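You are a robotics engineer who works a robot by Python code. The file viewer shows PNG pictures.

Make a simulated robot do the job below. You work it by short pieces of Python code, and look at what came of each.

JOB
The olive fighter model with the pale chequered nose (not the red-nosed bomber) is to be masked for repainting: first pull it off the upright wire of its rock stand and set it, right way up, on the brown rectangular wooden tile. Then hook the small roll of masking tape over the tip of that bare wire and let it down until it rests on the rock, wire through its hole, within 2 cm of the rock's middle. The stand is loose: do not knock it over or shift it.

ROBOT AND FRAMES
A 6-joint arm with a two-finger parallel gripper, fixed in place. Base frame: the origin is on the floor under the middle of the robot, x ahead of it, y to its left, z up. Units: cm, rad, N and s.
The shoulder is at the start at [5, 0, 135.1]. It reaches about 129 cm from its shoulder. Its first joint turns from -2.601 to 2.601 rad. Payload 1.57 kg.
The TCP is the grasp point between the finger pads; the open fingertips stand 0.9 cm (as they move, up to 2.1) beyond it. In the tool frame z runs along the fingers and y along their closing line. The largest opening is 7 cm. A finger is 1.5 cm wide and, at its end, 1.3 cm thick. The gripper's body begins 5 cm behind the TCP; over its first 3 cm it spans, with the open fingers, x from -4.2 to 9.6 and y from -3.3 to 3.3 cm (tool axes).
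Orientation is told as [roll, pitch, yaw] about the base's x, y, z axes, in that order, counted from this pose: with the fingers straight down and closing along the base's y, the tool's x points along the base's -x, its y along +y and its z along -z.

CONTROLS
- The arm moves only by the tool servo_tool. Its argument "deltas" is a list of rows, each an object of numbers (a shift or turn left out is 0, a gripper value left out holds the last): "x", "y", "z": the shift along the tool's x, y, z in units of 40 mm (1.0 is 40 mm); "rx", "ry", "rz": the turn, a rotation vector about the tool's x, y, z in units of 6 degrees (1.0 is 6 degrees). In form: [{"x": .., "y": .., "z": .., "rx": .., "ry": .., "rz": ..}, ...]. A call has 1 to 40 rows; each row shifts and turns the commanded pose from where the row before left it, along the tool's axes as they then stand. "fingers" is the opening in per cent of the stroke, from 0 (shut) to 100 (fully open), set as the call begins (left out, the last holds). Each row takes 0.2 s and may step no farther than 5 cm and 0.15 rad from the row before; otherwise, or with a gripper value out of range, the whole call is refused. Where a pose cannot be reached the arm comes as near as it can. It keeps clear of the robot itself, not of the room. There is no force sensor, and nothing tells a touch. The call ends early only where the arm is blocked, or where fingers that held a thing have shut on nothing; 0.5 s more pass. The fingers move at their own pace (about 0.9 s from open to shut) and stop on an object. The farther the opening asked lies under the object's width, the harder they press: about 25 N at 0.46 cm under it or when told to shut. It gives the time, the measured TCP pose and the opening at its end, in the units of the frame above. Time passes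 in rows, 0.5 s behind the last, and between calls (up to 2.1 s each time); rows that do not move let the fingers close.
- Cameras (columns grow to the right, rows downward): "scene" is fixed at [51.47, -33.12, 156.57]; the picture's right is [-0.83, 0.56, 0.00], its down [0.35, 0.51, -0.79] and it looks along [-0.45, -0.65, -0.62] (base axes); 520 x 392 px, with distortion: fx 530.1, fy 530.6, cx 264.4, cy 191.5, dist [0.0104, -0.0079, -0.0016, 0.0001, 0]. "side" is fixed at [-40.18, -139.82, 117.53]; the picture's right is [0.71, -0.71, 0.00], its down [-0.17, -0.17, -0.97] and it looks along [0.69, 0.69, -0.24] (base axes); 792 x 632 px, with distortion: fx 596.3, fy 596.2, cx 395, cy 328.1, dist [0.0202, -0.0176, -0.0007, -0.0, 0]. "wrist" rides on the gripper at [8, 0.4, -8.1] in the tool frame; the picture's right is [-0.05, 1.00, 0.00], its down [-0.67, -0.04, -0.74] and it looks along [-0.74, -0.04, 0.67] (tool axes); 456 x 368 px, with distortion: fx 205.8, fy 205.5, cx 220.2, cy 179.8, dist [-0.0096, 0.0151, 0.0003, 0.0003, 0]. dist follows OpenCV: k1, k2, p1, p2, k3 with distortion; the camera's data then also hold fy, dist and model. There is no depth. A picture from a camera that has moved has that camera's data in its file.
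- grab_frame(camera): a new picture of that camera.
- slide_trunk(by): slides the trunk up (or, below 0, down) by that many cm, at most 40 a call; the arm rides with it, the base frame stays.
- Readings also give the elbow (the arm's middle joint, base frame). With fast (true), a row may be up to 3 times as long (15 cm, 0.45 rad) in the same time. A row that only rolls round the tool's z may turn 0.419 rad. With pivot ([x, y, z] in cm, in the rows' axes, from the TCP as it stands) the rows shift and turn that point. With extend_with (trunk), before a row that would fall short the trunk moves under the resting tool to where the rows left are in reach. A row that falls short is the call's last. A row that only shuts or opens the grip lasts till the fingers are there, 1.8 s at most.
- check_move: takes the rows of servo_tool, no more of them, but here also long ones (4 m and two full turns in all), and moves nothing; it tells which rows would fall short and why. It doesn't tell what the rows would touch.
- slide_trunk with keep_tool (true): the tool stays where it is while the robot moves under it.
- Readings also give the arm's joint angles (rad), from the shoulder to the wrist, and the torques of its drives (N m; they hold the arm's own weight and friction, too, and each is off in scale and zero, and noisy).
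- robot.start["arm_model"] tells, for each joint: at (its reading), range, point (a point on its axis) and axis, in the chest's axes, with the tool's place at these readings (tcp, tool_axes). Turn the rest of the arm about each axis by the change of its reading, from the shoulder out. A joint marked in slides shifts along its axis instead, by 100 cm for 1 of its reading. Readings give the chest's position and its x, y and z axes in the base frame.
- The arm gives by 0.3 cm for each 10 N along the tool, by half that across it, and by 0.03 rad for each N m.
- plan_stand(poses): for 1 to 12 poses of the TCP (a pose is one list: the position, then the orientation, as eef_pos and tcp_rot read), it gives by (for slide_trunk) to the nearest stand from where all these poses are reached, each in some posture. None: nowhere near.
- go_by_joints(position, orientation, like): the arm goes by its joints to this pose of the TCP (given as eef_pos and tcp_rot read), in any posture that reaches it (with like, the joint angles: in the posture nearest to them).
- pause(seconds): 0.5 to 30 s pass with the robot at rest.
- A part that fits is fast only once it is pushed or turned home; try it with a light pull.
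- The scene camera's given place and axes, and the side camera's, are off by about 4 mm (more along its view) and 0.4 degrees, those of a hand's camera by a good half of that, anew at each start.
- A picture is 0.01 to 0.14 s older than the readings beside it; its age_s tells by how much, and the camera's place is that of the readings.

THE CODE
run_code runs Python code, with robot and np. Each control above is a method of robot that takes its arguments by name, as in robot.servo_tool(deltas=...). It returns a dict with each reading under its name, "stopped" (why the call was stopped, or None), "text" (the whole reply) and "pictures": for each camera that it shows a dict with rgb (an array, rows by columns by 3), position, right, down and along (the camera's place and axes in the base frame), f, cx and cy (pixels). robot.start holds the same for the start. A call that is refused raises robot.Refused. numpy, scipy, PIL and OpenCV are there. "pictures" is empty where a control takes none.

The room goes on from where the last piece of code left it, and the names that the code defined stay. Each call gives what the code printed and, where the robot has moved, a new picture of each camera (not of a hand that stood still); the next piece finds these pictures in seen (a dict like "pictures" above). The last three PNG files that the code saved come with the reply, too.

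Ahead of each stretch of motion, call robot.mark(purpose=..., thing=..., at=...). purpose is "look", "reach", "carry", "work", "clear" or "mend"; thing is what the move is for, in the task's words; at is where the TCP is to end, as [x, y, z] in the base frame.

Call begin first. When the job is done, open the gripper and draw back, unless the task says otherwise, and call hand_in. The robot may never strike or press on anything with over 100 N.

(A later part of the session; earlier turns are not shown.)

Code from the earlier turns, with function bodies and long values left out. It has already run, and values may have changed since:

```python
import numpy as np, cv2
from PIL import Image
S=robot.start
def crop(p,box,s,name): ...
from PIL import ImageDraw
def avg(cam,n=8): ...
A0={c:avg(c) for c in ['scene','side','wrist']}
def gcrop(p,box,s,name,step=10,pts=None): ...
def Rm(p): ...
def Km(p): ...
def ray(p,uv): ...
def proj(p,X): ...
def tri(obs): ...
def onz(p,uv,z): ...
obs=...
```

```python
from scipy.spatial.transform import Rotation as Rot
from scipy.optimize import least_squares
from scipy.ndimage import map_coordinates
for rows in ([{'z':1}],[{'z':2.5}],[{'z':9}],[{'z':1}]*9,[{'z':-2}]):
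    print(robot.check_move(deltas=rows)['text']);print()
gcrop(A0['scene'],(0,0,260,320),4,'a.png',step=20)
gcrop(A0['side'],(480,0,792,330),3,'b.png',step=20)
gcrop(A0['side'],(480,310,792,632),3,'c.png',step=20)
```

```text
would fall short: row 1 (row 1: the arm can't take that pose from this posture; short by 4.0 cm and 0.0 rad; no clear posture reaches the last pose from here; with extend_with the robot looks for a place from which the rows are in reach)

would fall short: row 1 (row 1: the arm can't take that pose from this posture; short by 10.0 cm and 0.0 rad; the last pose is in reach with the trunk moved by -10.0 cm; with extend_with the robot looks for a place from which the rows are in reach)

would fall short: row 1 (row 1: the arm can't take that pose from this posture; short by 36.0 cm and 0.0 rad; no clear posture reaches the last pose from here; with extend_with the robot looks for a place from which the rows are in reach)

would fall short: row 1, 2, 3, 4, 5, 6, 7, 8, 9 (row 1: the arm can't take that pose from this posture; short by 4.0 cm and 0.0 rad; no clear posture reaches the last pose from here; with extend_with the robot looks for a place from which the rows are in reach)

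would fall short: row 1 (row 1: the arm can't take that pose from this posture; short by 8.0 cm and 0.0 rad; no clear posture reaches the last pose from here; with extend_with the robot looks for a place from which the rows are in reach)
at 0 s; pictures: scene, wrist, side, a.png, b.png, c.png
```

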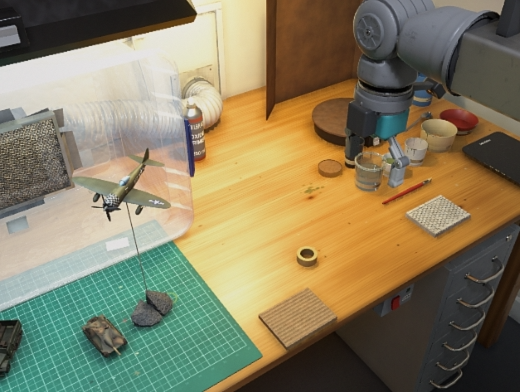

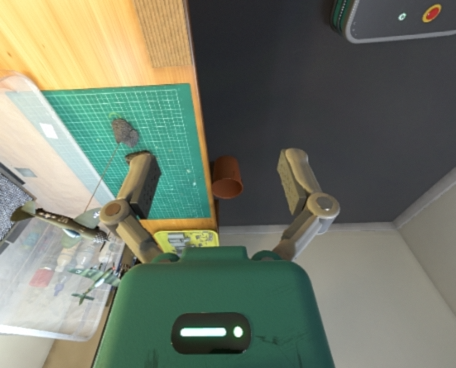

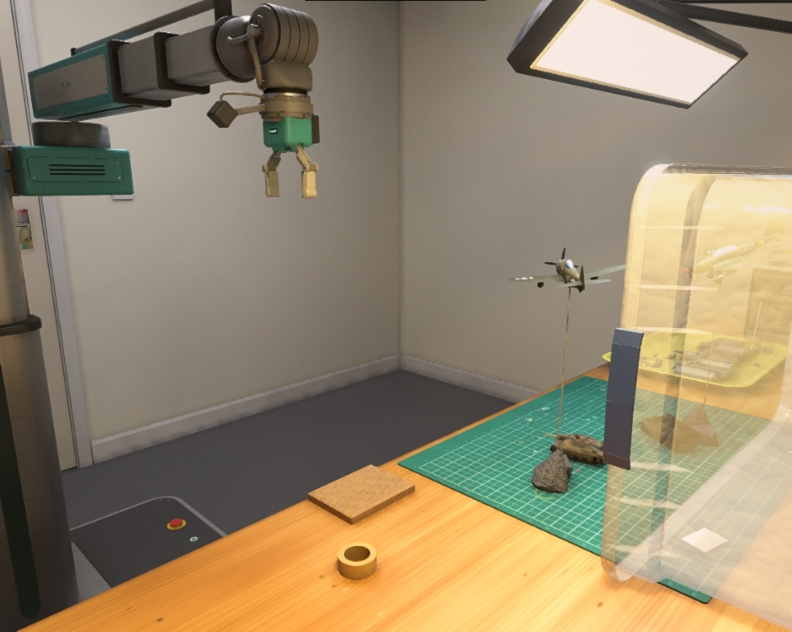

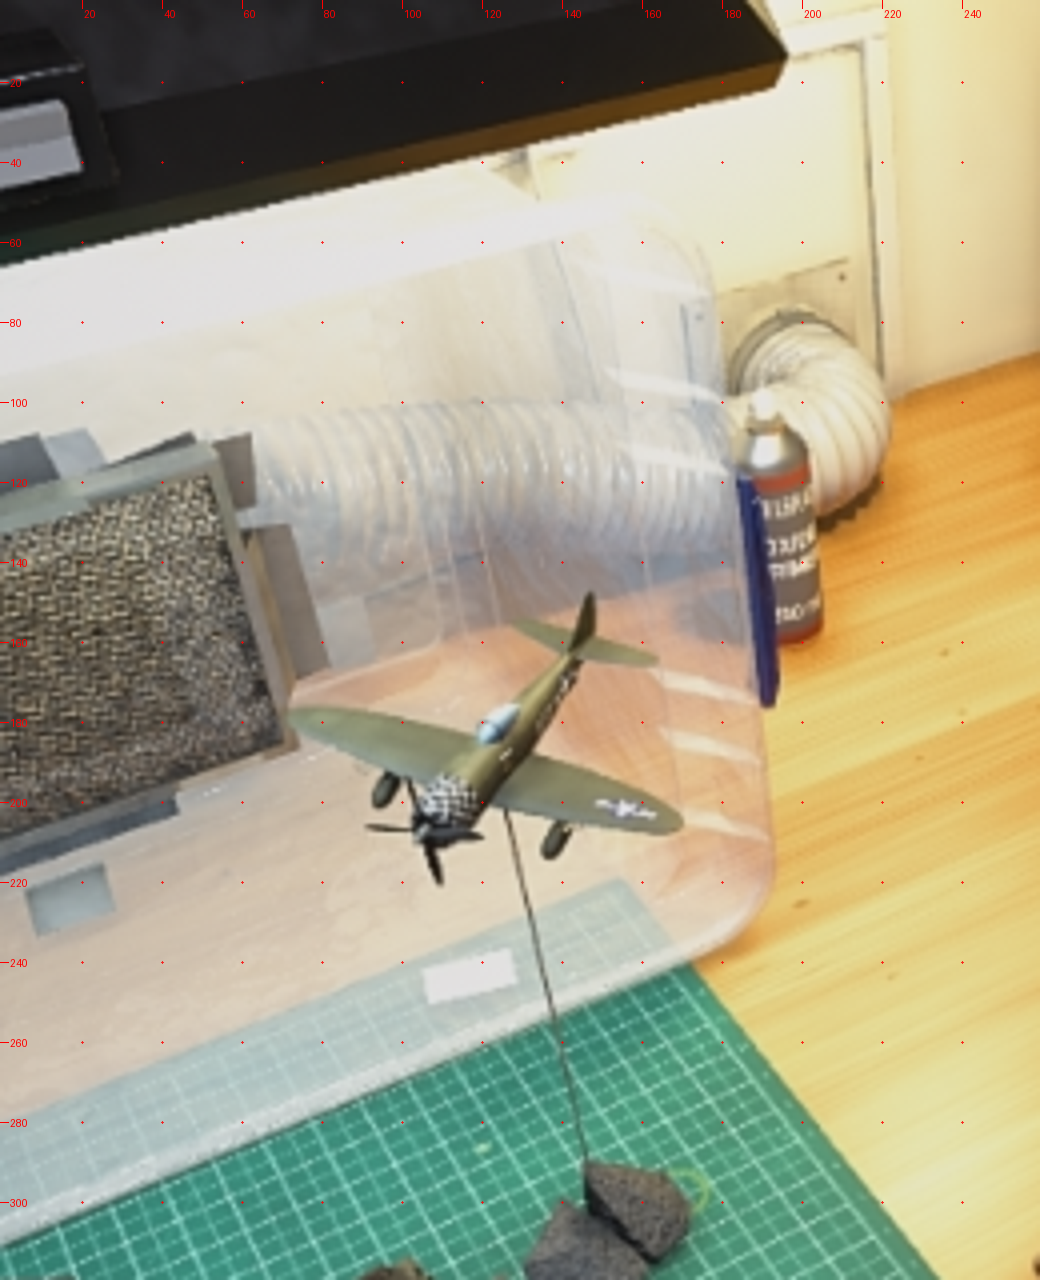

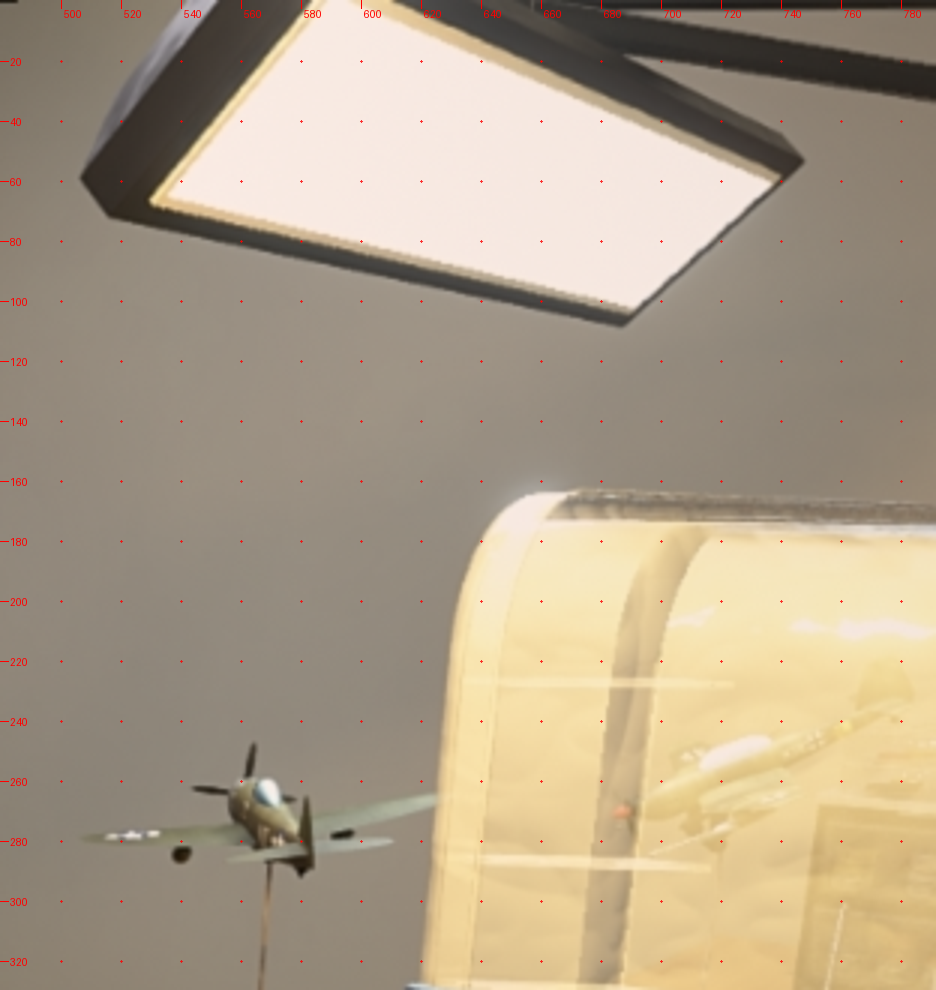

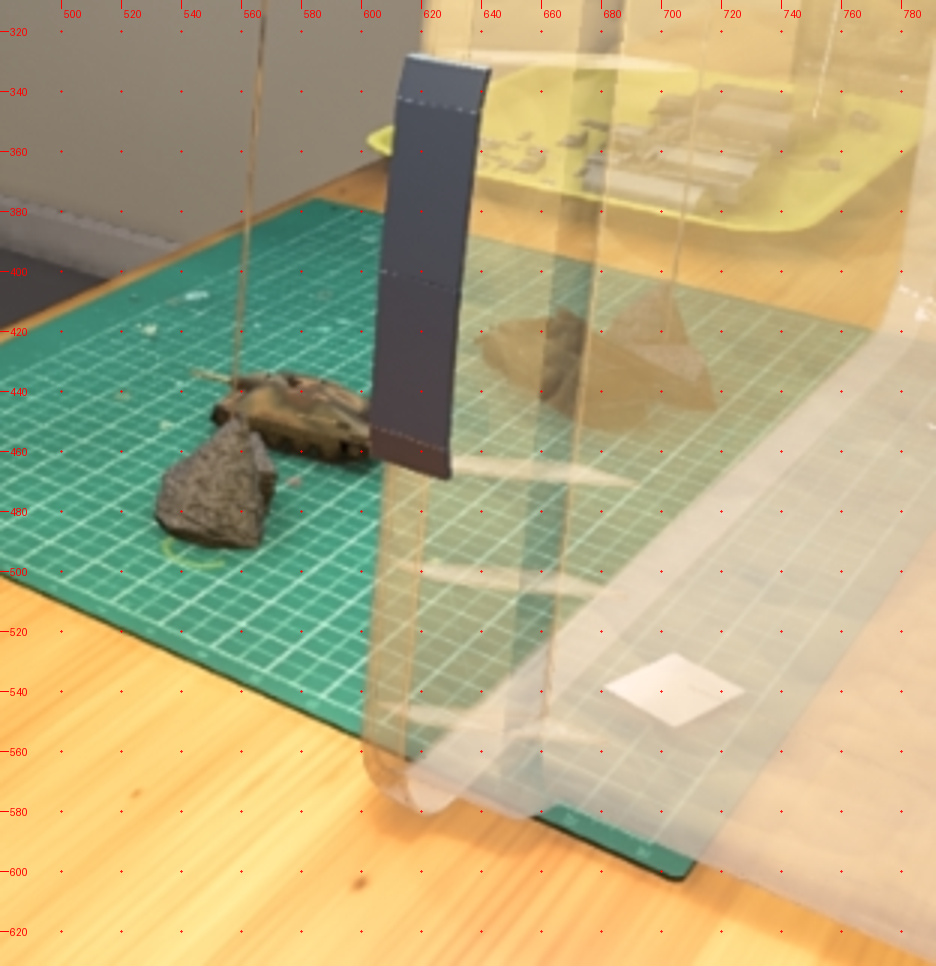

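```python
obs['lamp1']=dict(scene=(196.3,14),side=(506.3,58.7))
obs['lamp2']=dict(scene=(193,21),side=(515.7,71.7))
obs['matc2']=dict(scene=(155,218.7),side=(706,603.5),wrist=(4.5,91.5))
obs['latchbot']=dict(scene=(191.3,176),side=(602.5,462))
obs['latchtop']=dict(scene=(185.3,118.7),side=(615,327.5))
obs['label']=dict(scene=(116.9,243.5),side=(704.5,539.5))
for k in ['lamp1','lamp2','matc2','latchbot','latchtop','label']:
    X,r=tri([(A0[c],uv) for c,uv in obs[k].items()]); print(k,X.round(2),r)
gcrop(A0['scene'],(335,0,465,200),5,'a.png',pts=proj(A0['scene'],[[7.78,-72.3,116.39],[7.78,-72.3-3.5,115.5],[7.78,-72.3+3.5,115.5],[7.78,-72.3,135]]))
gcrop(A0['scene'],(335,120,425,200),11,'b.png',pts=proj(A0['scene'],[[7.78,-72.3,116.39]]+[[7.78+a,-72.3+b,115.5] for a in(-.75,.75) for b in (-3.5,3.5)]))
gcrop(A0['side'],(0,0,345,210),3,'c.png',step=20,pts=proj(A0['side'],[[7.78,-72.3,135],[7.78,-72.3,140],[7.78,-77.3,135],[7.4,-62.3,135]]))
```

```text
lamp1 [ 17.8  -99.09 130.54] [0.03, 0.03]
lamp2 [  17.71 -100.45  129.09] [0.01, 0.01]
matc2 [  19.83 -124.82   75.45] [0.18, 0.23, 0.16]
latchbot [  13.34 -115.88   90.5 ] [0.09, 0.09]
latchtop [  13.37 -115.88  104.3 ] [0.05, 0.05]
label [  30.46 -121.18   76.24] [0.16, 0.16]
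at 0 s; pictures: a.png, b.png, c.png
```

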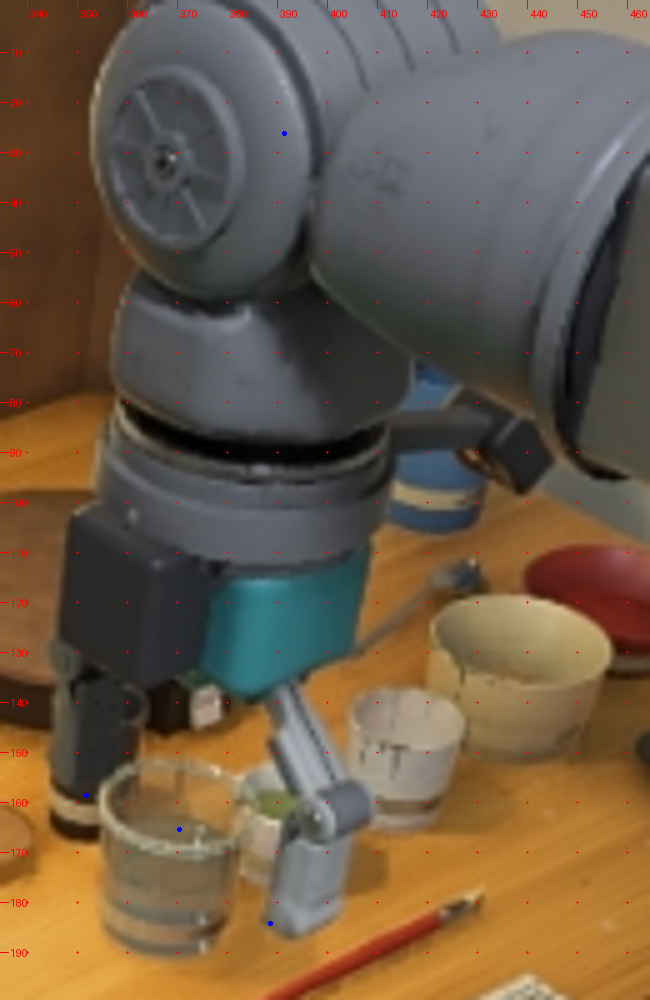

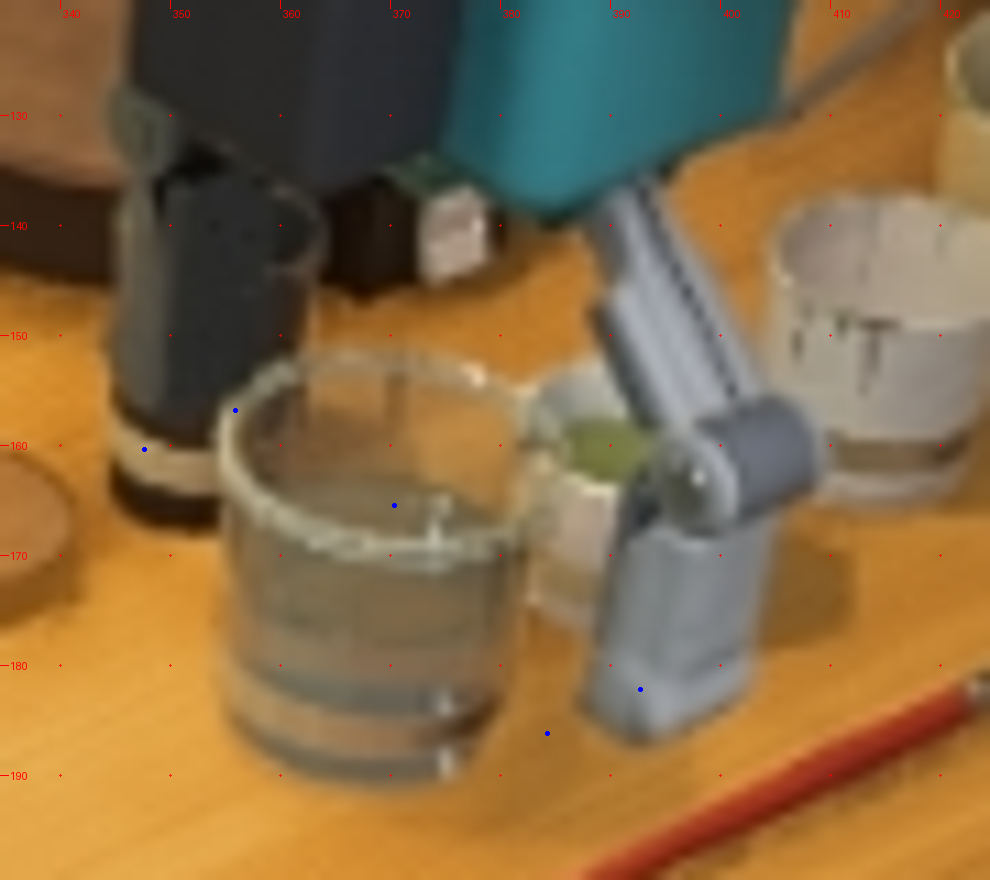

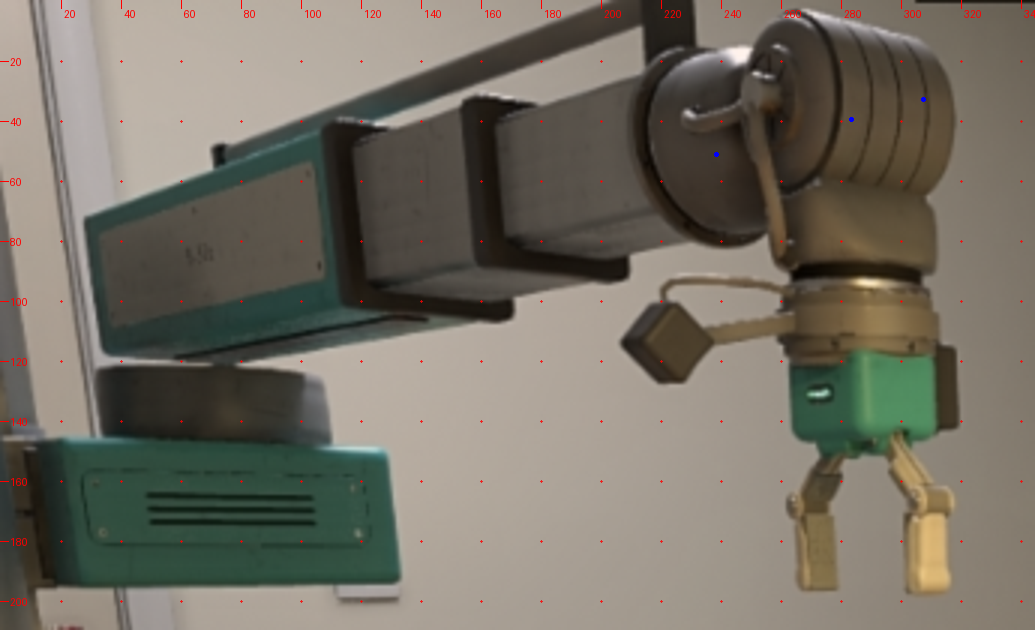

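```python
def plane_of(p,a,b):
    o,d1=ray(p,a);_,d2=ray(p,b);n=np.cross(d1,d2);n/=np.linalg.norm(n);return n,n@o
def line3(ls,axis,vals):
    N=np.array([plane_of(*l)[0] for l in ls]);D=np.array([plane_of(*l)[1] for l in ls])
    out=[]
    for v in vals:
        idx=[i for i in range(3) if i!=axis]
        s=np.linalg.lstsq(N[:,idx],D-N[:,axis]*v,rcond=None)[0]
        X=np.zeros(3);X[idx]=s;X[axis]=v;out.append(X)
    return np.array(out)
L=line3([(A0['scene'],(193,21),(0,66.3)),(A0['side'],(515.7,71.7),(688,108))],0,[17.7,25,32,40,50,60,70,80]);print(L.round(1),proj(A0['side'],L).round())
# booth lower rim
print([onz(A0['scene'],uv,75.5).round(1) for uv in [(173,240.5),(100,269),(0,311)]])
def trace(p,a,b,n=30,w=4,sign=None):
    img=p['rgb'].astype(float);a=np.array(a,float);b=np.array(b,float)
    t=(b-a)/np.linalg.norm(b-a);nr=np.array([-t[1],t[0]]);out=[]
    ss=np.linspace(-w,w,81)
    for f in np.linspace(0,1,n):
        c=a+(b-a)*f
        pr=np.mean([[map_coordinates(img[...,ch],[(c[1]+k*t[1])+ss*nr[1],(c[0]+k*t[0])+ss*nr[0]],order=3) for ch in range(3)] for k in (-1,0,1)],0)
        bg=np.linspace(pr[:,:10].mean(1),pr[:,-10:].mean(1),81).T
        e=((pr-bg)**2).sum(0);e=np.clip(e-0.3*e.max(),0,None)
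        out.append(c+nr*(e@ss)/e.sum())
    return np.array(out)
def fitline(q):
    keep=np.ones(len(q),bool)
    for i in range(5):
        m=q[keep].mean(0);v=np.linalg.svd(q[keep]-m)[2];r=(q-m)@v[1];keep=np.abs(r)<max(0.15,2*np.std(r[keep]))
    s=(q-m)@v[0];return m+v[0]*s[0],m+v[0]*s[-1],r
W={}
for c,a,b in [('scene',(126.3,204),(145.6,287)),('side',(569.2,290),(558.3,431)),('wrist',(85.5,209),(116.8,146))]:
    q=trace(A0[c],a,b);a,b,r=fitline(q);W[c]=(a,b);print(c,a.round(2),b.round(2),r.round(1))
print(line3([(A0[c],)+W[c] for c in W],2,[81,93,105]).round(2))
for cs in (['scene','wrist'],['side','wrist'],['scene','side']): print(cs,line3([(A0[c],)+W[c] for c in cs],2,[81,105]).round(2))
```

```text
[[  17.7 -100.5  129.1]
 [  25.   -99.9  129.3]
 [  32.   -99.4  129.5]
 [  40.   -98.7  129.7]
 [  50.   -97.9  130. ]
 [  60.   -97.1  130.3]
 [  70.   -96.3  130.6]
 [  80.   -95.4  130.9]] [[516.  72.]
 [548.  78.]
 [574.  84.]
 [599.  89.]
 [626.  95.]
 [649. 100.]
 [669. 104.]
 [685. 107.]]
[array([  19.6, -115.7,   75.5]), array([  36.1, -116.5,   75.5]), array([  56. , -116.7,   75.5])]
scene [126.31 204.  ] [145.74 286.97] [ 0.  -0.1 -0.2 -0.   0.   0.   0.1  0.  -0.1 -0.1 -0.1  0.   0.2  0.1
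  0.1  0.1 -0.  -0.1  0.1  2.1  1.2 -0.5 -1.3 -0.2 -0.5 -0.  -0.1  0.4
 -0.2  0.2]
side [569.36 290.01] [558.22 430.99] [ 0.1 -0.  -0.1  0.1  0.2  0.1 -0.  -0.1  0.1 -0.2 -0.2 -0.5  0.7  0.3
  0.3  0.   0.2 -0.1  0.  -0.1 -0.2 -0.2 -0.1 -0.1  0.   0.1  0.1  0.1
  0.1  0.1]
wrist [ 85.44 208.96] [117.23 146.21] [-0.7  0.1 -0.  -0.1  0.   0.1  0.  -0.1 -0.1  0.   0.  -0.1 -0.1  0.1
  0.4 -0.2 -0.2  0.1  0.2  0.1  0.1  0.3  0.2 -0.1  0.7  0.2 -0.1 -0.2
 -0.  -0.1]
[[  32.09 -100.44   81.  ]
 [  32.32 -100.45   93.  ]
 [  32.55 -100.46  105.  ]]
['scene', 'wrist'] [[  32.03 -100.29   81.  ]
 [  32.5  -100.35  105.  ]]
['side', 'wrist'] [[  32.24 -100.47   81.  ]
 [  32.65 -100.48  105.  ]]
['scene', 'side'] [[  31.95 -100.62   81.  ]
 [  32.44 -100.6   105.  ]]
at 0 s; pictures: none, as the robot has not moved
```

```python
R0=np.diag([-1.,1,-1])
def Rtool(rpy): return Rot.from_euler('xyz',rpy).as_matrix()@R0
def rpy_of(R): return Rot.from_matrix(R@R0).as_euler('xyz')
def pose(r): return np.array(r['eef_pos'],float),Rtool(r['tcp_rot'])
p0,Rt0=pose(S)
print('cam in tool',Rt0.T@(A0['wrist']['position']-p0),(Rm(A0['wrist'])@Rt0).round(4))
def corr(p,e):
    q=dict(p);R=Rm(p);q['position']=np.array(p['position'])+R.T@e[:3]
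    R2=Rot.from_rotvec(e[3:]).as_matrix()@R;q['right'],q['down'],q['along']=R2;return q
# gripper features: params hw(pad half width), hy, ztip, ztop, kx, ky, kz, ww
def gfeat(g,name):
    hw,hy,zt,zp,kx,ky,kz,ww=g
    t,sx,sy=name
    if t=='tip':return np.array([sx*hw,sy*hy,zt])
    if t=='top':return np.array([sx*hw,sy*hy,zp])
    if t=='kn':return np.array([sx*kx,sy*ky,kz])
    if t=='hub':return np.array([-ww,0.038*ww,-18.61])
gobs=[('side',('tip',1,1),(269.7,196.2)),('side',('tip',-1,1),(279,196.2)),('side',('top',1,1),(268,171)),('side',('top',-1,1),(277.3,171.3)),
('side',('tip',1,-1),(301.5,197)),('side',('top',1,-1),(301,170.5)),('side',('kn',1,1),(263.8,168)),('side',('kn',1,-1),(304.8,166.3)),
('wrist',('tip',1,-1),(153,154.5)),('wrist',('tip',-1,-1),(160.8,173)),('wrist',('top',1,-1),(137,202.5)),('wrist',('top',-1,-1),(146,219)),
('wrist',('tip',1,1),(281,148.7)),('wrist',('tip',-1,1),(276.3,168.5)),('wrist',('top',1,1),(298.5,196.5)),('wrist',('top',-1,1),(292,214.7)),
('wrist',('kn',1,-1),(112.3,209)),('wrist',('kn',1,1),(324.3,202)),('scene',('kn',-1,1),(396.8,163)),('scene',('hub',0,0),(367.6,32))]
cams=['scene','side','wrist']
names=[k for k in obs if k not in('latchbot','latchtop')]
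X0=np.array([tri([(A0[c],uv) for c,uv in obs[k].items()])[0] for k in names])
soft={'rocktop','fintop','lwing','rwing','lstab','rstab','canopy','spinner','lwheel'}
groups=[['tileA','tileB','tileC','tileD'],['matc','gridc','pink','wspot','wspot2','matc2'],['spot1','spot2']]
def res(x):
    E={c:x[6*i:6*i+6] for i,c in enumerate(cams)};g=x[18:26];X=x[26:].reshape(-1,3)
    C={c:corr(A0[c],E[c]) for c in cams};r=[]
    for c in cams:
        s=0.55 if c=='wrist' else 1
        r+=list(E[c][:3]/(s*np.array([.3,.3,.5])))+list(E[c][3:]/(s*0.005))
    for k,Xk in zip(names,X):
        for c,uv in obs[k].items(): r+=list((proj(C[c],Xk)[0]-uv)/(1.2 if k in soft else 0.4))
    for c,n,uv in gobs: r+=list((proj(C[c],p0+Rt0@gfeat(g,n))[0]-uv)/0.8)
    for G in groups:
        z=np.array([X[names.index(k)][2] for k in G]);r+=list((z-z.mean())/0.02)
    r.append((g[1]-3.49)/0.03)
    return np.array(r)
x0=np.r_[np.zeros(18),[.75,3.5,.9,-2.5,1,4.5,-3,4.5],X0.ravel()]
sol=least_squares(res,x0,loss='soft_l1');x=sol.x
E={c:x[6*i:6*i+6] for i,c in enumerate(cams)}
for c in cams: print(c,E[c][:3].round(2),np.degrees(E[c][3:]).round(2))
print('g',x[18:26].round(2),'rms',np.sqrt(np.mean(res(x)**2)))
PT=dict(zip(names,x[26:].reshape(-1,3)))
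C0={c:corr(A0[c],E[c]) for c in cams}
for k in names: print(k,PT[k].round(2),tri([(C0[c],uv) for c,uv in obs[k].items()])[1])
for c,n,uv in gobs: print(c,n,(proj(C0[c],p0+Rt0@gfeat(x[18:26],n))[0]-uv).round(1))
for cs in (cams,['scene','wrist'],['side','wrist'],['scene','side']): print(cs,line3([(C0[c],)+W[c] for c in cs],2,[81,105]).round(2).tolist())
```

```text
cam in tool [ 8.03334989  0.46615563 -8.1056208 ] [[-5.420e-02  9.985e-01  7.000e-04]
 [-6.686e-01 -3.570e-02 -7.427e-01]
 [-7.417e-01 -4.080e-02  6.695e-01]]
scene [-0.03  0.18  0.39] [-0.05  0.06  0.04]
side [-0.03 -0.2   0.08] [ 0.24  0.05 -0.29]
wrist [ 0.14 -0.03 -0.07] [-0.02  0.08 -0.03]
g [ 0.74  3.58  0.65 -2.65  0.8   4.58 -3.03  3.95] rms 0.5520625428613524
tileA [ 15.81 -87.59  76.14] [0.02, 0.02, 0.02]
tileB [ 15.71 -78.68  76.15] [0.05, 0.04, 0.08]
tileC [  3.74 -78.85  76.15] [0.05, 0.05]
tileD [  3.88 -87.8   76.14] [0.01, 0.01]
tapetop [ -1.35 -94.77  77.  ] [0.02, 0.02]
matc [ 19.93 -80.1   75.34] [0.03, 0.07, 0.05]
gridc [ 21.14 -83.56  75.35] [0.06, 0.05, 0.03]
spot1 [ -5.18 -93.12  75.23] [0.0, 0.0]
spot2 [ -5.22 -95.38  75.23] [0.0, 0.0]
pink [  37.12 -101.22   75.35] [0.02, 0.02]
wspot [  34.54 -109.68   75.35] [0.02, 0.02]
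wspot2 [ 38.21 -93.19  75.35] [0.03, 0.03]
rocktop [  31.89 -100.71   80.62] [0.3, 0.31, 0.21]
fintop [  25.76 -105.45  107.81] [0.03, 0.05, 0.02]
lwing [ 27.88 -93.42 104.53] [0.05, 0.05]
rwing [  38.69 -105.5   106.65] [0.01, 0.01]
lstab [  24.18 -103.03  105.18] [0.06, 0.04, 0.08]
rstab [  28.51 -107.9   105.95] [0.06, 0.06]
star [ 29.4  -95.23 104.71] [0.03, 0.02, 0.03]
fstar [  28.28 -103.02  105.47] [0.04, 0.02, 0.02]
canopy [  32.13 -100.3   106.85] [0.05, 0.05, 0.04]
propL [ 35.07 -94.72 106.26] [0.01, 0.01]
propR [ 38.32 -98.49 105.73] [0.01, 0.01]
propT [ 36.78 -96.92 108.46] [0.02, 0.02]
spinner [ 37.03 -96.19 106.14] [0.09, 0.09]
lwheel [ 32.08 -96.16 103.74] [0.03, 0.03]
lamp1 [ 17.94 -99.04 130.35] [0.03, 0.03]
lamp2 [  17.86 -100.39  128.9 ] [0.01, 0.01]
matc2 [  19.75 -124.87   75.34] [0.06, 0.04, 0.08]
label [  30.41 -121.16   76.02] [0.01, 0.01]
side ('tip', 1, 1) [ 0.1 -0.4]
side ('tip', -1, 1) [-0.1 -0.6]
side ('top', 1, 1) [ 0.4 -0.2]
side ('top', -1, 1) [ 0.2 -0.4]
side ('tip', 1, -1) [-0.  -0.3]
side ('top', 1, -1) [-0.7 -0.4]
side ('kn', 1, 1) [-0.1 -0. ]
side ('kn', 1, -1) [-0.3  0.5]
wrist ('tip', 1, -1) [ 0.1 -0.3]
wrist ('tip', -1, -1) [-0.6 -0.6]
wrist ('top', 1, -1) [ 0.1 -0.5]
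wrist ('top', -1, -1) [1.5 0.1]
wrist ('tip', 1, 1) [1.4 0. ]
wrist ('tip', -1, 1) [ 1.9 -0.6]
wrist ('top', 1, 1) [-1.   0.3]
wrist ('top', -1, 1) [-1.2  0.3]
wrist ('kn', 1, -1) [-0.2  0. ]
wrist ('kn', 1, 1) [-0.2  0.4]
scene ('kn', -1, 1) [-0.2  1. ]
scene ('hub', 0, 0) [0. 0.]
['scene', 'side', 'wrist'] [[32.07, -100.37, 81.0], [32.55, -100.43, 105.0]]
['scene', 'wrist'] [[32.07, -100.36, 81.0], [32.54, -100.4, 105.0]]
['side', 'wrist'] [[32.08, -100.37, 81.0], [32.58, -100.44, 105.0]]
['scene', 'side'] [[32.06, -100.38, 81.0], [32.53, -100.47, 105.0]]
at 0 s; pictures: none, as the robot has not moved
```

```python
def un(v): v=np.array(v,float);return v/np.linalg.norm(v)
for a,b in [('lwing','rwing'),('lstab','rstab'),('propL','propR')]: print(un(PT[a]-PT[b]).round(3),((PT[a]+PT[b])/2).round(2),np.linalg.norm(PT[a]-PT[b]).round(2))
hub=(PT['propL']+PT['propR'])/2; st=(PT['lstab']+PT['rstab'])/2
fw=un(hub-st);print('fw',fw,np.degrees(np.arctan2(fw[1],fw[0])),np.degrees(np.arcsin(fw[2])))
lf=un(un(PT['lwing']-PT['rwing'])+un(PT['lstab']-PT['rstab']));lf=un(lf-fw*(lf@fw));up=np.cross(fw,lf)
print(lf,up,np.degrees(np.arcsin(lf[2])))
RP=np.array([fw,lf,up]).T
wtop=np.array([32.56,-100.43,105.5])
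OP=st+fw*((wtop-st)@fw);print('OP',OP)
for k in ['fintop','lwing','rwing','lstab','rstab','star','fstar','canopy','propL','propR','propT','spinner','lwheel']: print(k,(RP.T@(PT[k]-OP)).round(2))
print('wire',(RP.T@(np.array([32.54,-100.43,104.5])-OP)).round(2))
# rectified views in the plane frame
def rect(p,O,ax,ay,xr,yr,s,name=None):
    xs=np.arange(xr[0],xr[1],1/s);ys=np.arange(yr[1],yr[0],-1/s)
    G=O+xs[None,:,None]*ax+ys[:,None,None]*ay
    uv=proj(p,G.reshape(-1,3)).reshape(len(ys),len(xs),2).astype(np.float32)
    im=Image.fromarray(cv2.remap(p['rgb'],uv[...,0],uv[...,1],cv2.INTER_CUBIC));d=ImageDraw.Draw(im,'RGBA')
    for xx in range(int(np.ceil(xr[0])),int(xr[1])+1):
        X=(xx-xr[0])*s;d.line([(X,0),(X,im.height)],fill=(255,0,0,160 if xx==0 else 50));d.text((X+2,2),str(xx),fill=(255,0,0))
    for yy in range(int(np.ceil(yr[0])),int(yr[1])+1):
        Y=(yr[1]-yy)*s;d.line([(0,Y),(im.width,Y)],fill=(255,0,0,160 if yy==0 else 50));d.text((2,Y+2),str(yy),fill=(255,0,0))
    if name: im.save(name)
    return im
rect(C0['wrist'],OP,fw,up,(-11,8),(-5,4),55,'a.png')
rect(C0['scene'],OP,fw,lf,(-11,8),(-9,9),55,'b.png')
rect(C0['side'],OP,-lf,up,(-9,9),(-4,4),60,'c.png')
```

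```text
[-0.661  0.739 -0.13 ] [ 33.28 -99.46 105.59] 16.34
[-0.66   0.742 -0.117] [  26.34 -105.47  105.57] 6.57
[-0.65   0.752  0.105] [ 36.69 -96.61 105.99] 5.0
fw [0.75923318 0.65006776 0.03125533] 40.57067420610108 1.7910902089516965
[-0.64256065  0.75636072 -0.12261434] [-0.10334793  0.07300943  0.99196211] -7.043007809012383
OP [  32.41098155 -100.27118731  105.81676973]
fintop [-8.36  0.11  2.28]
lwing [ 0.98  8.25 -0.31]
rwing [ 1.39 -8.09 -0.2 ]
lstab [-8.07  3.28  0.02]
rstab [-7.92 -3.28 -0.02]
star [ 0.95  5.88 -0.42]
fstar [-4.94  0.62 -0.12]
canopy [-0.2   0.03  1.05]
propL [5.64 2.43 0.57]
propR [ 5.64 -2.43 -0.57]
propT [ 5.58 -0.59  2.42]
spinner [6.18 0.08 0.14]
lwheel [ 2.35  3.57 -1.73]
wire [-0.05 -0.04 -1.33]
at 0 s; pictures: a.png, b.png, c.png
```

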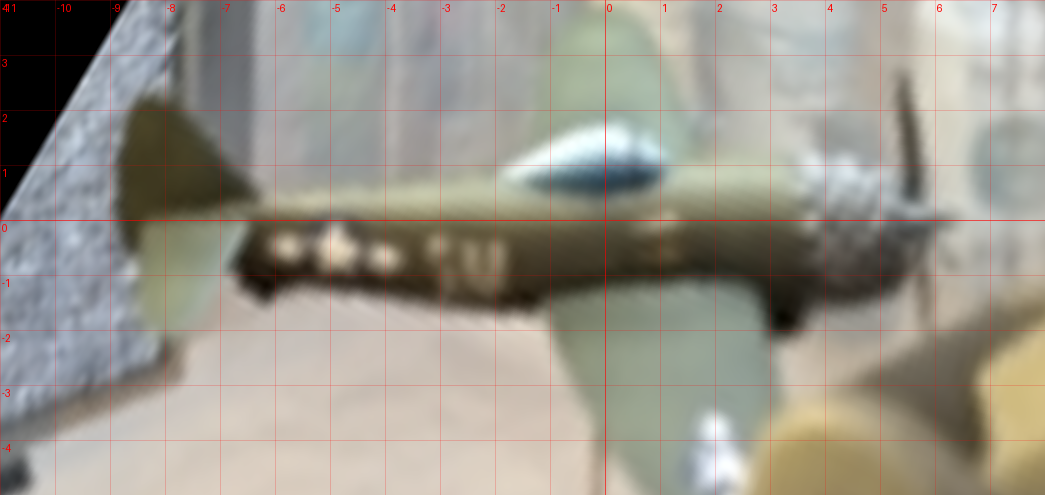

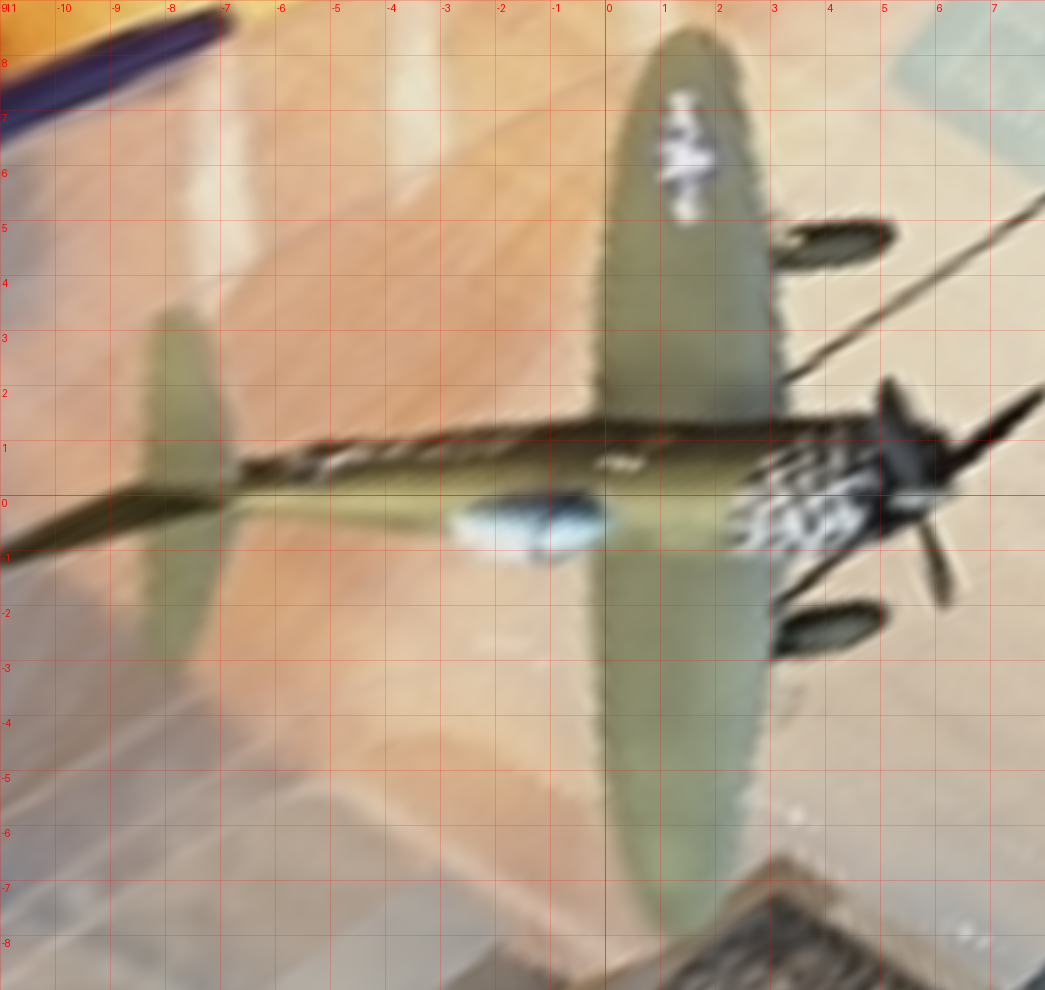

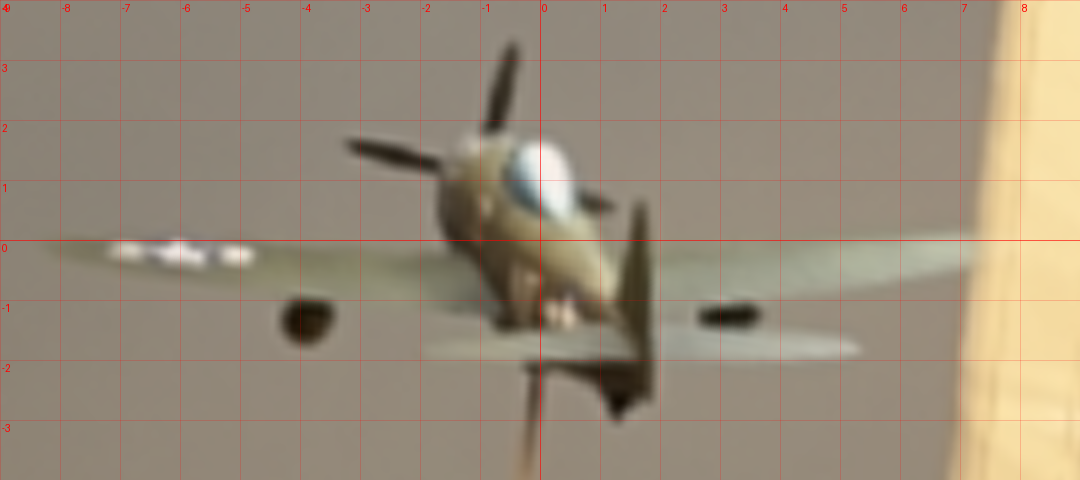

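```python
from scipy.spatial.transform import Slerp
LW=18.61
def rows_from(poses,p,R):
    rows=[]
    for q,Q in poses:
        d=R.T@(q-p)/4;r=Rot.from_matrix(R.T@Q).as_rotvec()/np.radians(6)
        rows.append(dict(x=float(d[0]),y=float(d[1]),z=float(d[2]),rx=float(r[0]),ry=float(r[1]),rz=float(r[2])));p,R=q,Q
    return rows
def sm(s): s=np.clip(s,0,1);return s*s*(3-2*s)
def hpath(p,R,xy,R1,n,via=None,rot=(0,1)):
    zw=(p-LW*R[:,2])[2];sl=Slerp([0,1],Rot.from_matrix([R,R1]));out=[]
    for i in range(1,n+1):
        s=sm(i/n);Q=sl(sm((i/n-rot[0])/(rot[1]-rot[0]))).as_matrix()
        a=p[:2];b=np.array(xy[:2]);c=(a+b)/2 if via is None else np.array(via)
        q=(1-s)**2*a+2*s*(1-s)*c+s*s*b
        out.append((np.r_[q,zw+LW*Q[2,2]],Q))
    return out
def tiltR(f,l,u,a):  # wrist leaning toward +f by a
    a=np.radians(a);z=-(np.sin(a)*f+np.cos(a)*u);return np.array([np.cross(l,z),l,z]).T
Rg=tiltR(fw,lf,up,35)
tipc=OP+RP@np.array([-2.0,0,-0.32]);pg=tipc-1.85*Rg[:,2]
print('grasp',pg,rpy_of(Rg),'wrist',pg-LW*Rg[:,2])
Lamp=line3([(C0['scene'],(193,21),(0,66.3)),(C0['side'],(515.7,71.7),(688,108))],0,np.arange(17.7,60,0.5));print(Lamp[::20].round(1))
lampP=np.vstack([Lamp+t*(PT['lamp1']-PT['lamp2']) for t in (0,.5,1)])
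def boxd(P,lo,hi): return np.linalg.norm(np.maximum(np.maximum(np.array(lo)-P,P-np.array(hi)),0),axis=1).min()
def ext(w): return 0.65+np.sqrt(5.7**2-(w/2)**2)-np.sqrt(5.7**2-3.5**2)
def cyl(P,c,ax,r,h0,h1):
    d=P-c;h=d@ax;rr=np.linalg.norm(d-np.outer(h,ax),axis=1)
    return np.hypot(np.maximum(rr-r,0),np.maximum(np.maximum(h0-h,h-h1),0)).min()
def clear(P,p,R,w):
    T=(P-p)@R;o={}
    o['fing']=min(boxd(T*[1,s,1],[-.8,w/2,-3.5],[.8,w/2+1.4,ext(w)]) for s in(1,-1))
    o['body']=min(boxd(T,[-4.2,-3.3,-12],[3.5,3.3,-5.9]),boxd(T,[-1.5,-2.5,-6],[1.5,2.5,-5]))
    o['cam']=max(np.linalg.norm(T-[9,.45,-9],axis=1).min()-2.4,0)
    c=p-LW*R[:,2];a=un(np.r_[c[:2]-[5,0.1],0]);ax=un(np.cross(a,R[:,2]))
    o['wrist']=min(cyl(P,c,ax,3.5,-4.8,4.8),cyl(P,c,R[:,2],4,0,9));o['arm']=cyl(P,c,a,5.2,-60,-3.5)
    return o
pl=[]
for xx in np.arange(-8.5,5.5,.25):
    k=np.interp(xx,[-8.5,-5,0,5.5],[.3,.65,1,1])
    for t in np.linspace(0,2*np.pi,16):pl.append([xx,.95*k*np.cos(t),-.15+1.25*k*np.sin(t)])
for xx in np.arange(-1.8,1.2,.2):pl.append([xx,0,np.interp(xx,[-1.8,0,1.2],[.9,1.65,1.1])])
for yy in np.arange(-8.2,8.3,.4):
    for xx in np.linspace(-1,2.8,12):pl.append([xx,yy,-.6+abs(yy)*.045])
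for yy in np.arange(-3.3,3.4,.3):
    for xx in (-8.4,-7.5,-6.7):pl.append([xx,yy,0])
for t in np.linspace(0,1,8):
    pl+=[[5.6,2.43*t,.57*t],[5.6,-2.43*t,-.57*t],[5.6,-.59*t,2.45*t],[5.6,.59*t,-2.45*t],[-6.3-2*t,0,.4+1.9*t],[-8.8,0,2*t]]
pl=np.array(pl);plW=OP+pl@RP.T
def pathclear(P,poses,w):
    L=[clear(P,q,Q,w) for q,Q in poses];return {k:round(float(min(l[k] for l in L)),2) for k in L[0]}
H=3.3
dz=(pg-LW*Rg[:,2])[2]+H-(p0-LW*Rt0[:,2])[2];print('dz',dz)
path=hpath(p0+[0,0,dz],Rt0,pg,Rg,20,via=(27,-82),rot=(0,.75))
print('lamp',pathclear(lampP,path,4),'\nplane',pathclear(plW,path,4))
print('grasp',clear(plW,pg,Rg,4),clear(lampP,pg,Rg,4))
print(robot.plan_stand(poses=[list(pg)+list(rpy_of(Rg))])['text'])
print(robot.check_move(deltas=rows_from(path,p0+[0,0,dz],Rt0))['text'])
```

```text
grasp [  31.57460462 -100.7942475   106.97324715] [-0.14658114  0.57443817  0.62417771] wrist [ 38.10337578 -92.7422705  122.42876117]
[[  17.7 -100.5  128.9]
 [  27.7 -100.1  129. ]
 [  37.7  -99.7  129.1]
 [  47.7  -99.3  129.2]
 [  57.7  -99.   129.3]]
dz -9.271192305956873
lamp {'fing': 15.01, 'body': 6.52, 'cam': 4.0, 'wrist': 1.94, 'arm': 7.89} 
plane {'fing': 1.4, 'body': 4.46, 'cam': 13.21, 'wrist': 7.95, 'arm': 14.08}
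grasp {'fing': np.float64(0.09199625170557446), 'body': np.float64(1.2037910075697573), 'cam': np.float64(10.091805517316137), 'wrist': np.float64(4.8785694069900964), 'arm': np.float64(11.370249855590163)} {'fing': np.float64(18.465724102525297), 'body': np.float64(9.812714200106278), 'cam': np.float64(7.334469978045668), 'wrist': np.float64(4.123152994213633), 'arm': np.float64(8.928897459979181)}
by: None
every row is in reach
at 0 s; pictures: scene, wrist, side
```

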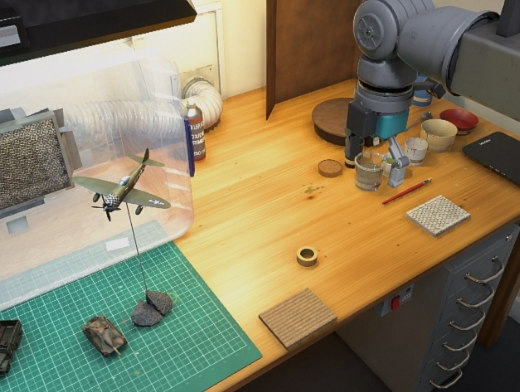

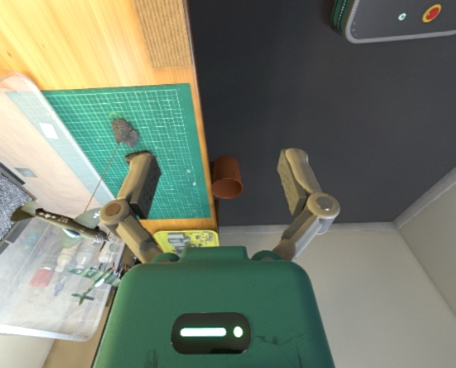

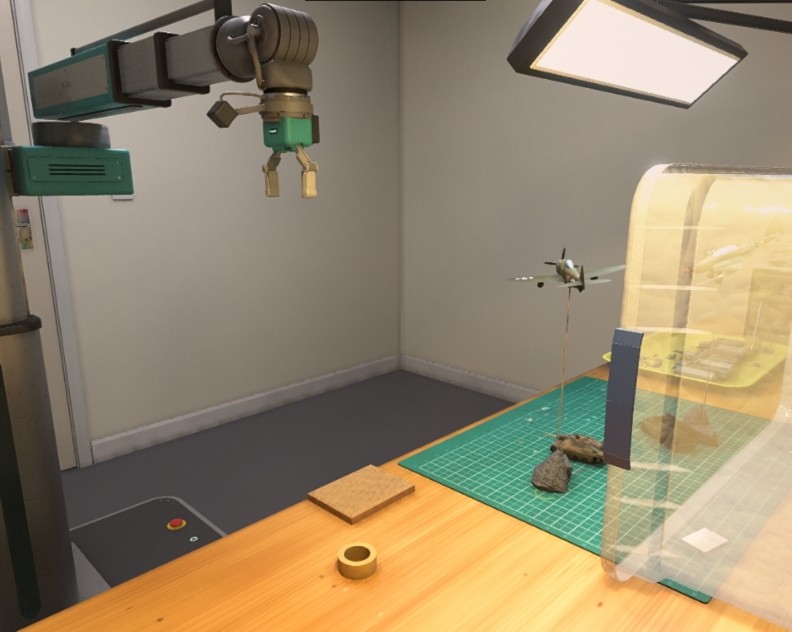

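```python
tipc=OP+RP@np.array([-2.2,0,-0.32]);pg=tipc-1.8*Rg[:,2]
def show(r): print({k:r.get(k) for k in ['t','stopped','eef_pos','tcp_rot','width','joint angles','joint torques','chest position']})
robot.mark(purpose='reach',thing='olive fighter model',at=[float(v) for v in pg])
dz=(pg-LW*Rg[:,2])[2]+H-(p0-LW*Rt0[:,2])[2]
r=robot.slide_trunk(by=float(dz));show(r)
p,R=pose(r)
path=hpath(p,R,pg,Rg,20,via=(27,-82),rot=(0,.75))
cl=pathclear(lampP,path,4);cp=pathclear(plW,path,4);print(cl,cp)
if min(cl.values())>1.4 and min(cp.values())>1.0:
    r=robot.servo_tool(deltas=rows_from(path,p,R),fingers=55);show(r)
print(pg,rpy_of(Rg))
```

```text
{'t': 1.6, 'stopped': None, 'eef_pos': [7.63, -72.4, 107.15], 'tcp_rot': [0.001, -0.002, 0.001], 'width': 6.96, 'joint angles': [1.532, 0.0, 0.122, 0.122, 0.0, -1.571, -1.532], 'joint torques': [0.01, -0.03, -0.2, -0.17, -0.03, 0.02, 0.0], 'chest position': [0.07, -0.0, 125.76]}
{'fing': 14.98, 'body': 6.48, 'cam': 3.96, 'wrist': 1.8, 'arm': 7.76} {'fing': 1.46, 'body': 4.48, 'cam': 13.17, 'wrist': 7.93, 'arm': 14.04}
{'t': 6.0, 'stopped': None, 'eef_pos': [31.45, -100.93, 110.38], 'tcp_rot': [-0.144, 0.575, 0.625], 'width': 3.86, 'joint angles': [1.229, 0.0, 0.253, 0.253, -0.522, -1.278, -1.819], 'joint torques': [0.03, -0.01, 0.06, 0.07, -1.03, 0.32, 0.04], 'chest position': [0.08, -0.01, 125.76]}
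[  31.40521696 -100.94589452  106.92547133] [-0.14658114  0.57443817  0.62417771]
at 6 s; pictures: scene, wrist, side
```

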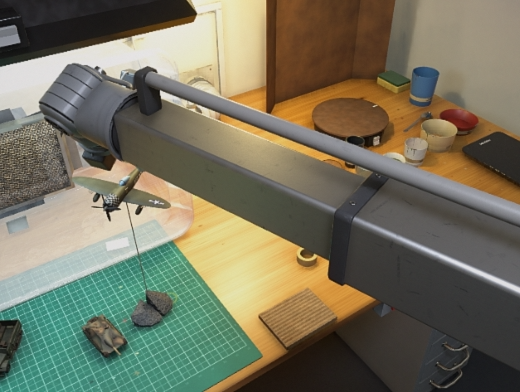

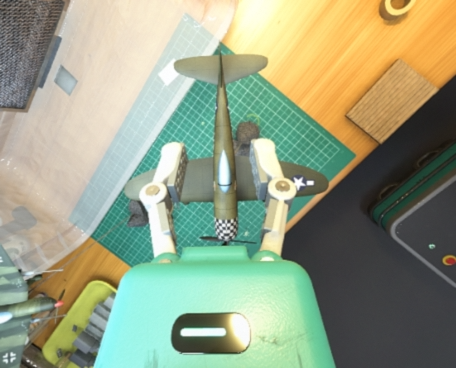

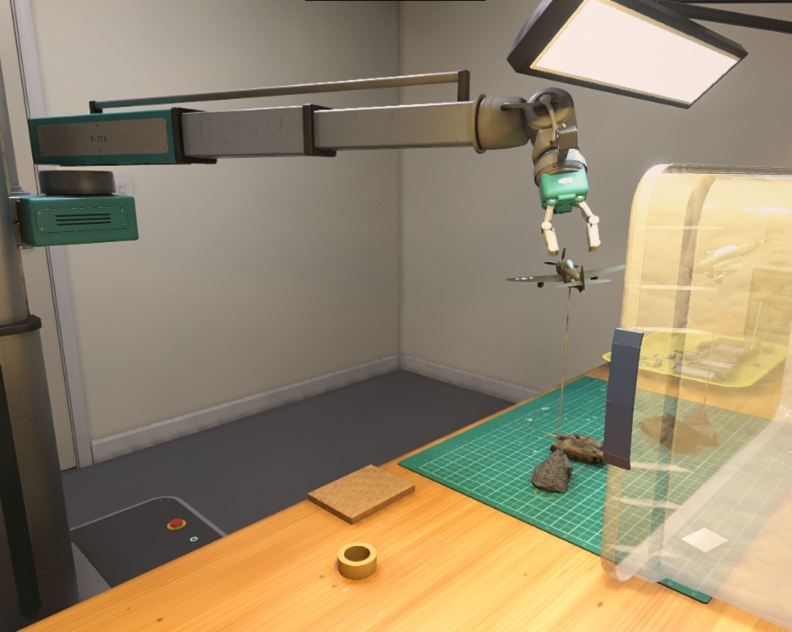

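```python
def snap(n=6):
    A={c:avg(c,n) for c in cams};return A,{c:corr(A[c],E[c]) for c in cams}
A1,C1=snap();r1=r;p1,R1=pose(r)
keys=['fintop','lwing','rwing','lstab','rstab','star','canopy','propL','propR','propT','spinner']
def pads(p,R,w,e=None):
    e=ext(w) if e is None else e
    return np.array([p+R@np.array([sx*.75,sy*(w/2+.05),z]) for sx in(1,-1) for sy in(1,-1) for z in (e,e-3.3)])
pts=np.vstack([[PT[k] for k in keys],pads(p1,R1,3.86)])
gcrop(C1['wrist'],(115,45,340,265),5,'a.png',pts=proj(C1['wrist'],pts))
gcrop(C1['side'],(500,190,635,305),8,'b.png',pts=proj(C1['side'],pts))
rect(C1['wrist'],OP,fw,lf,(-11,8),(-9,9),55,'c.png')
```

```text
at 6 s; pictures: a.png, b.png, c.png
```

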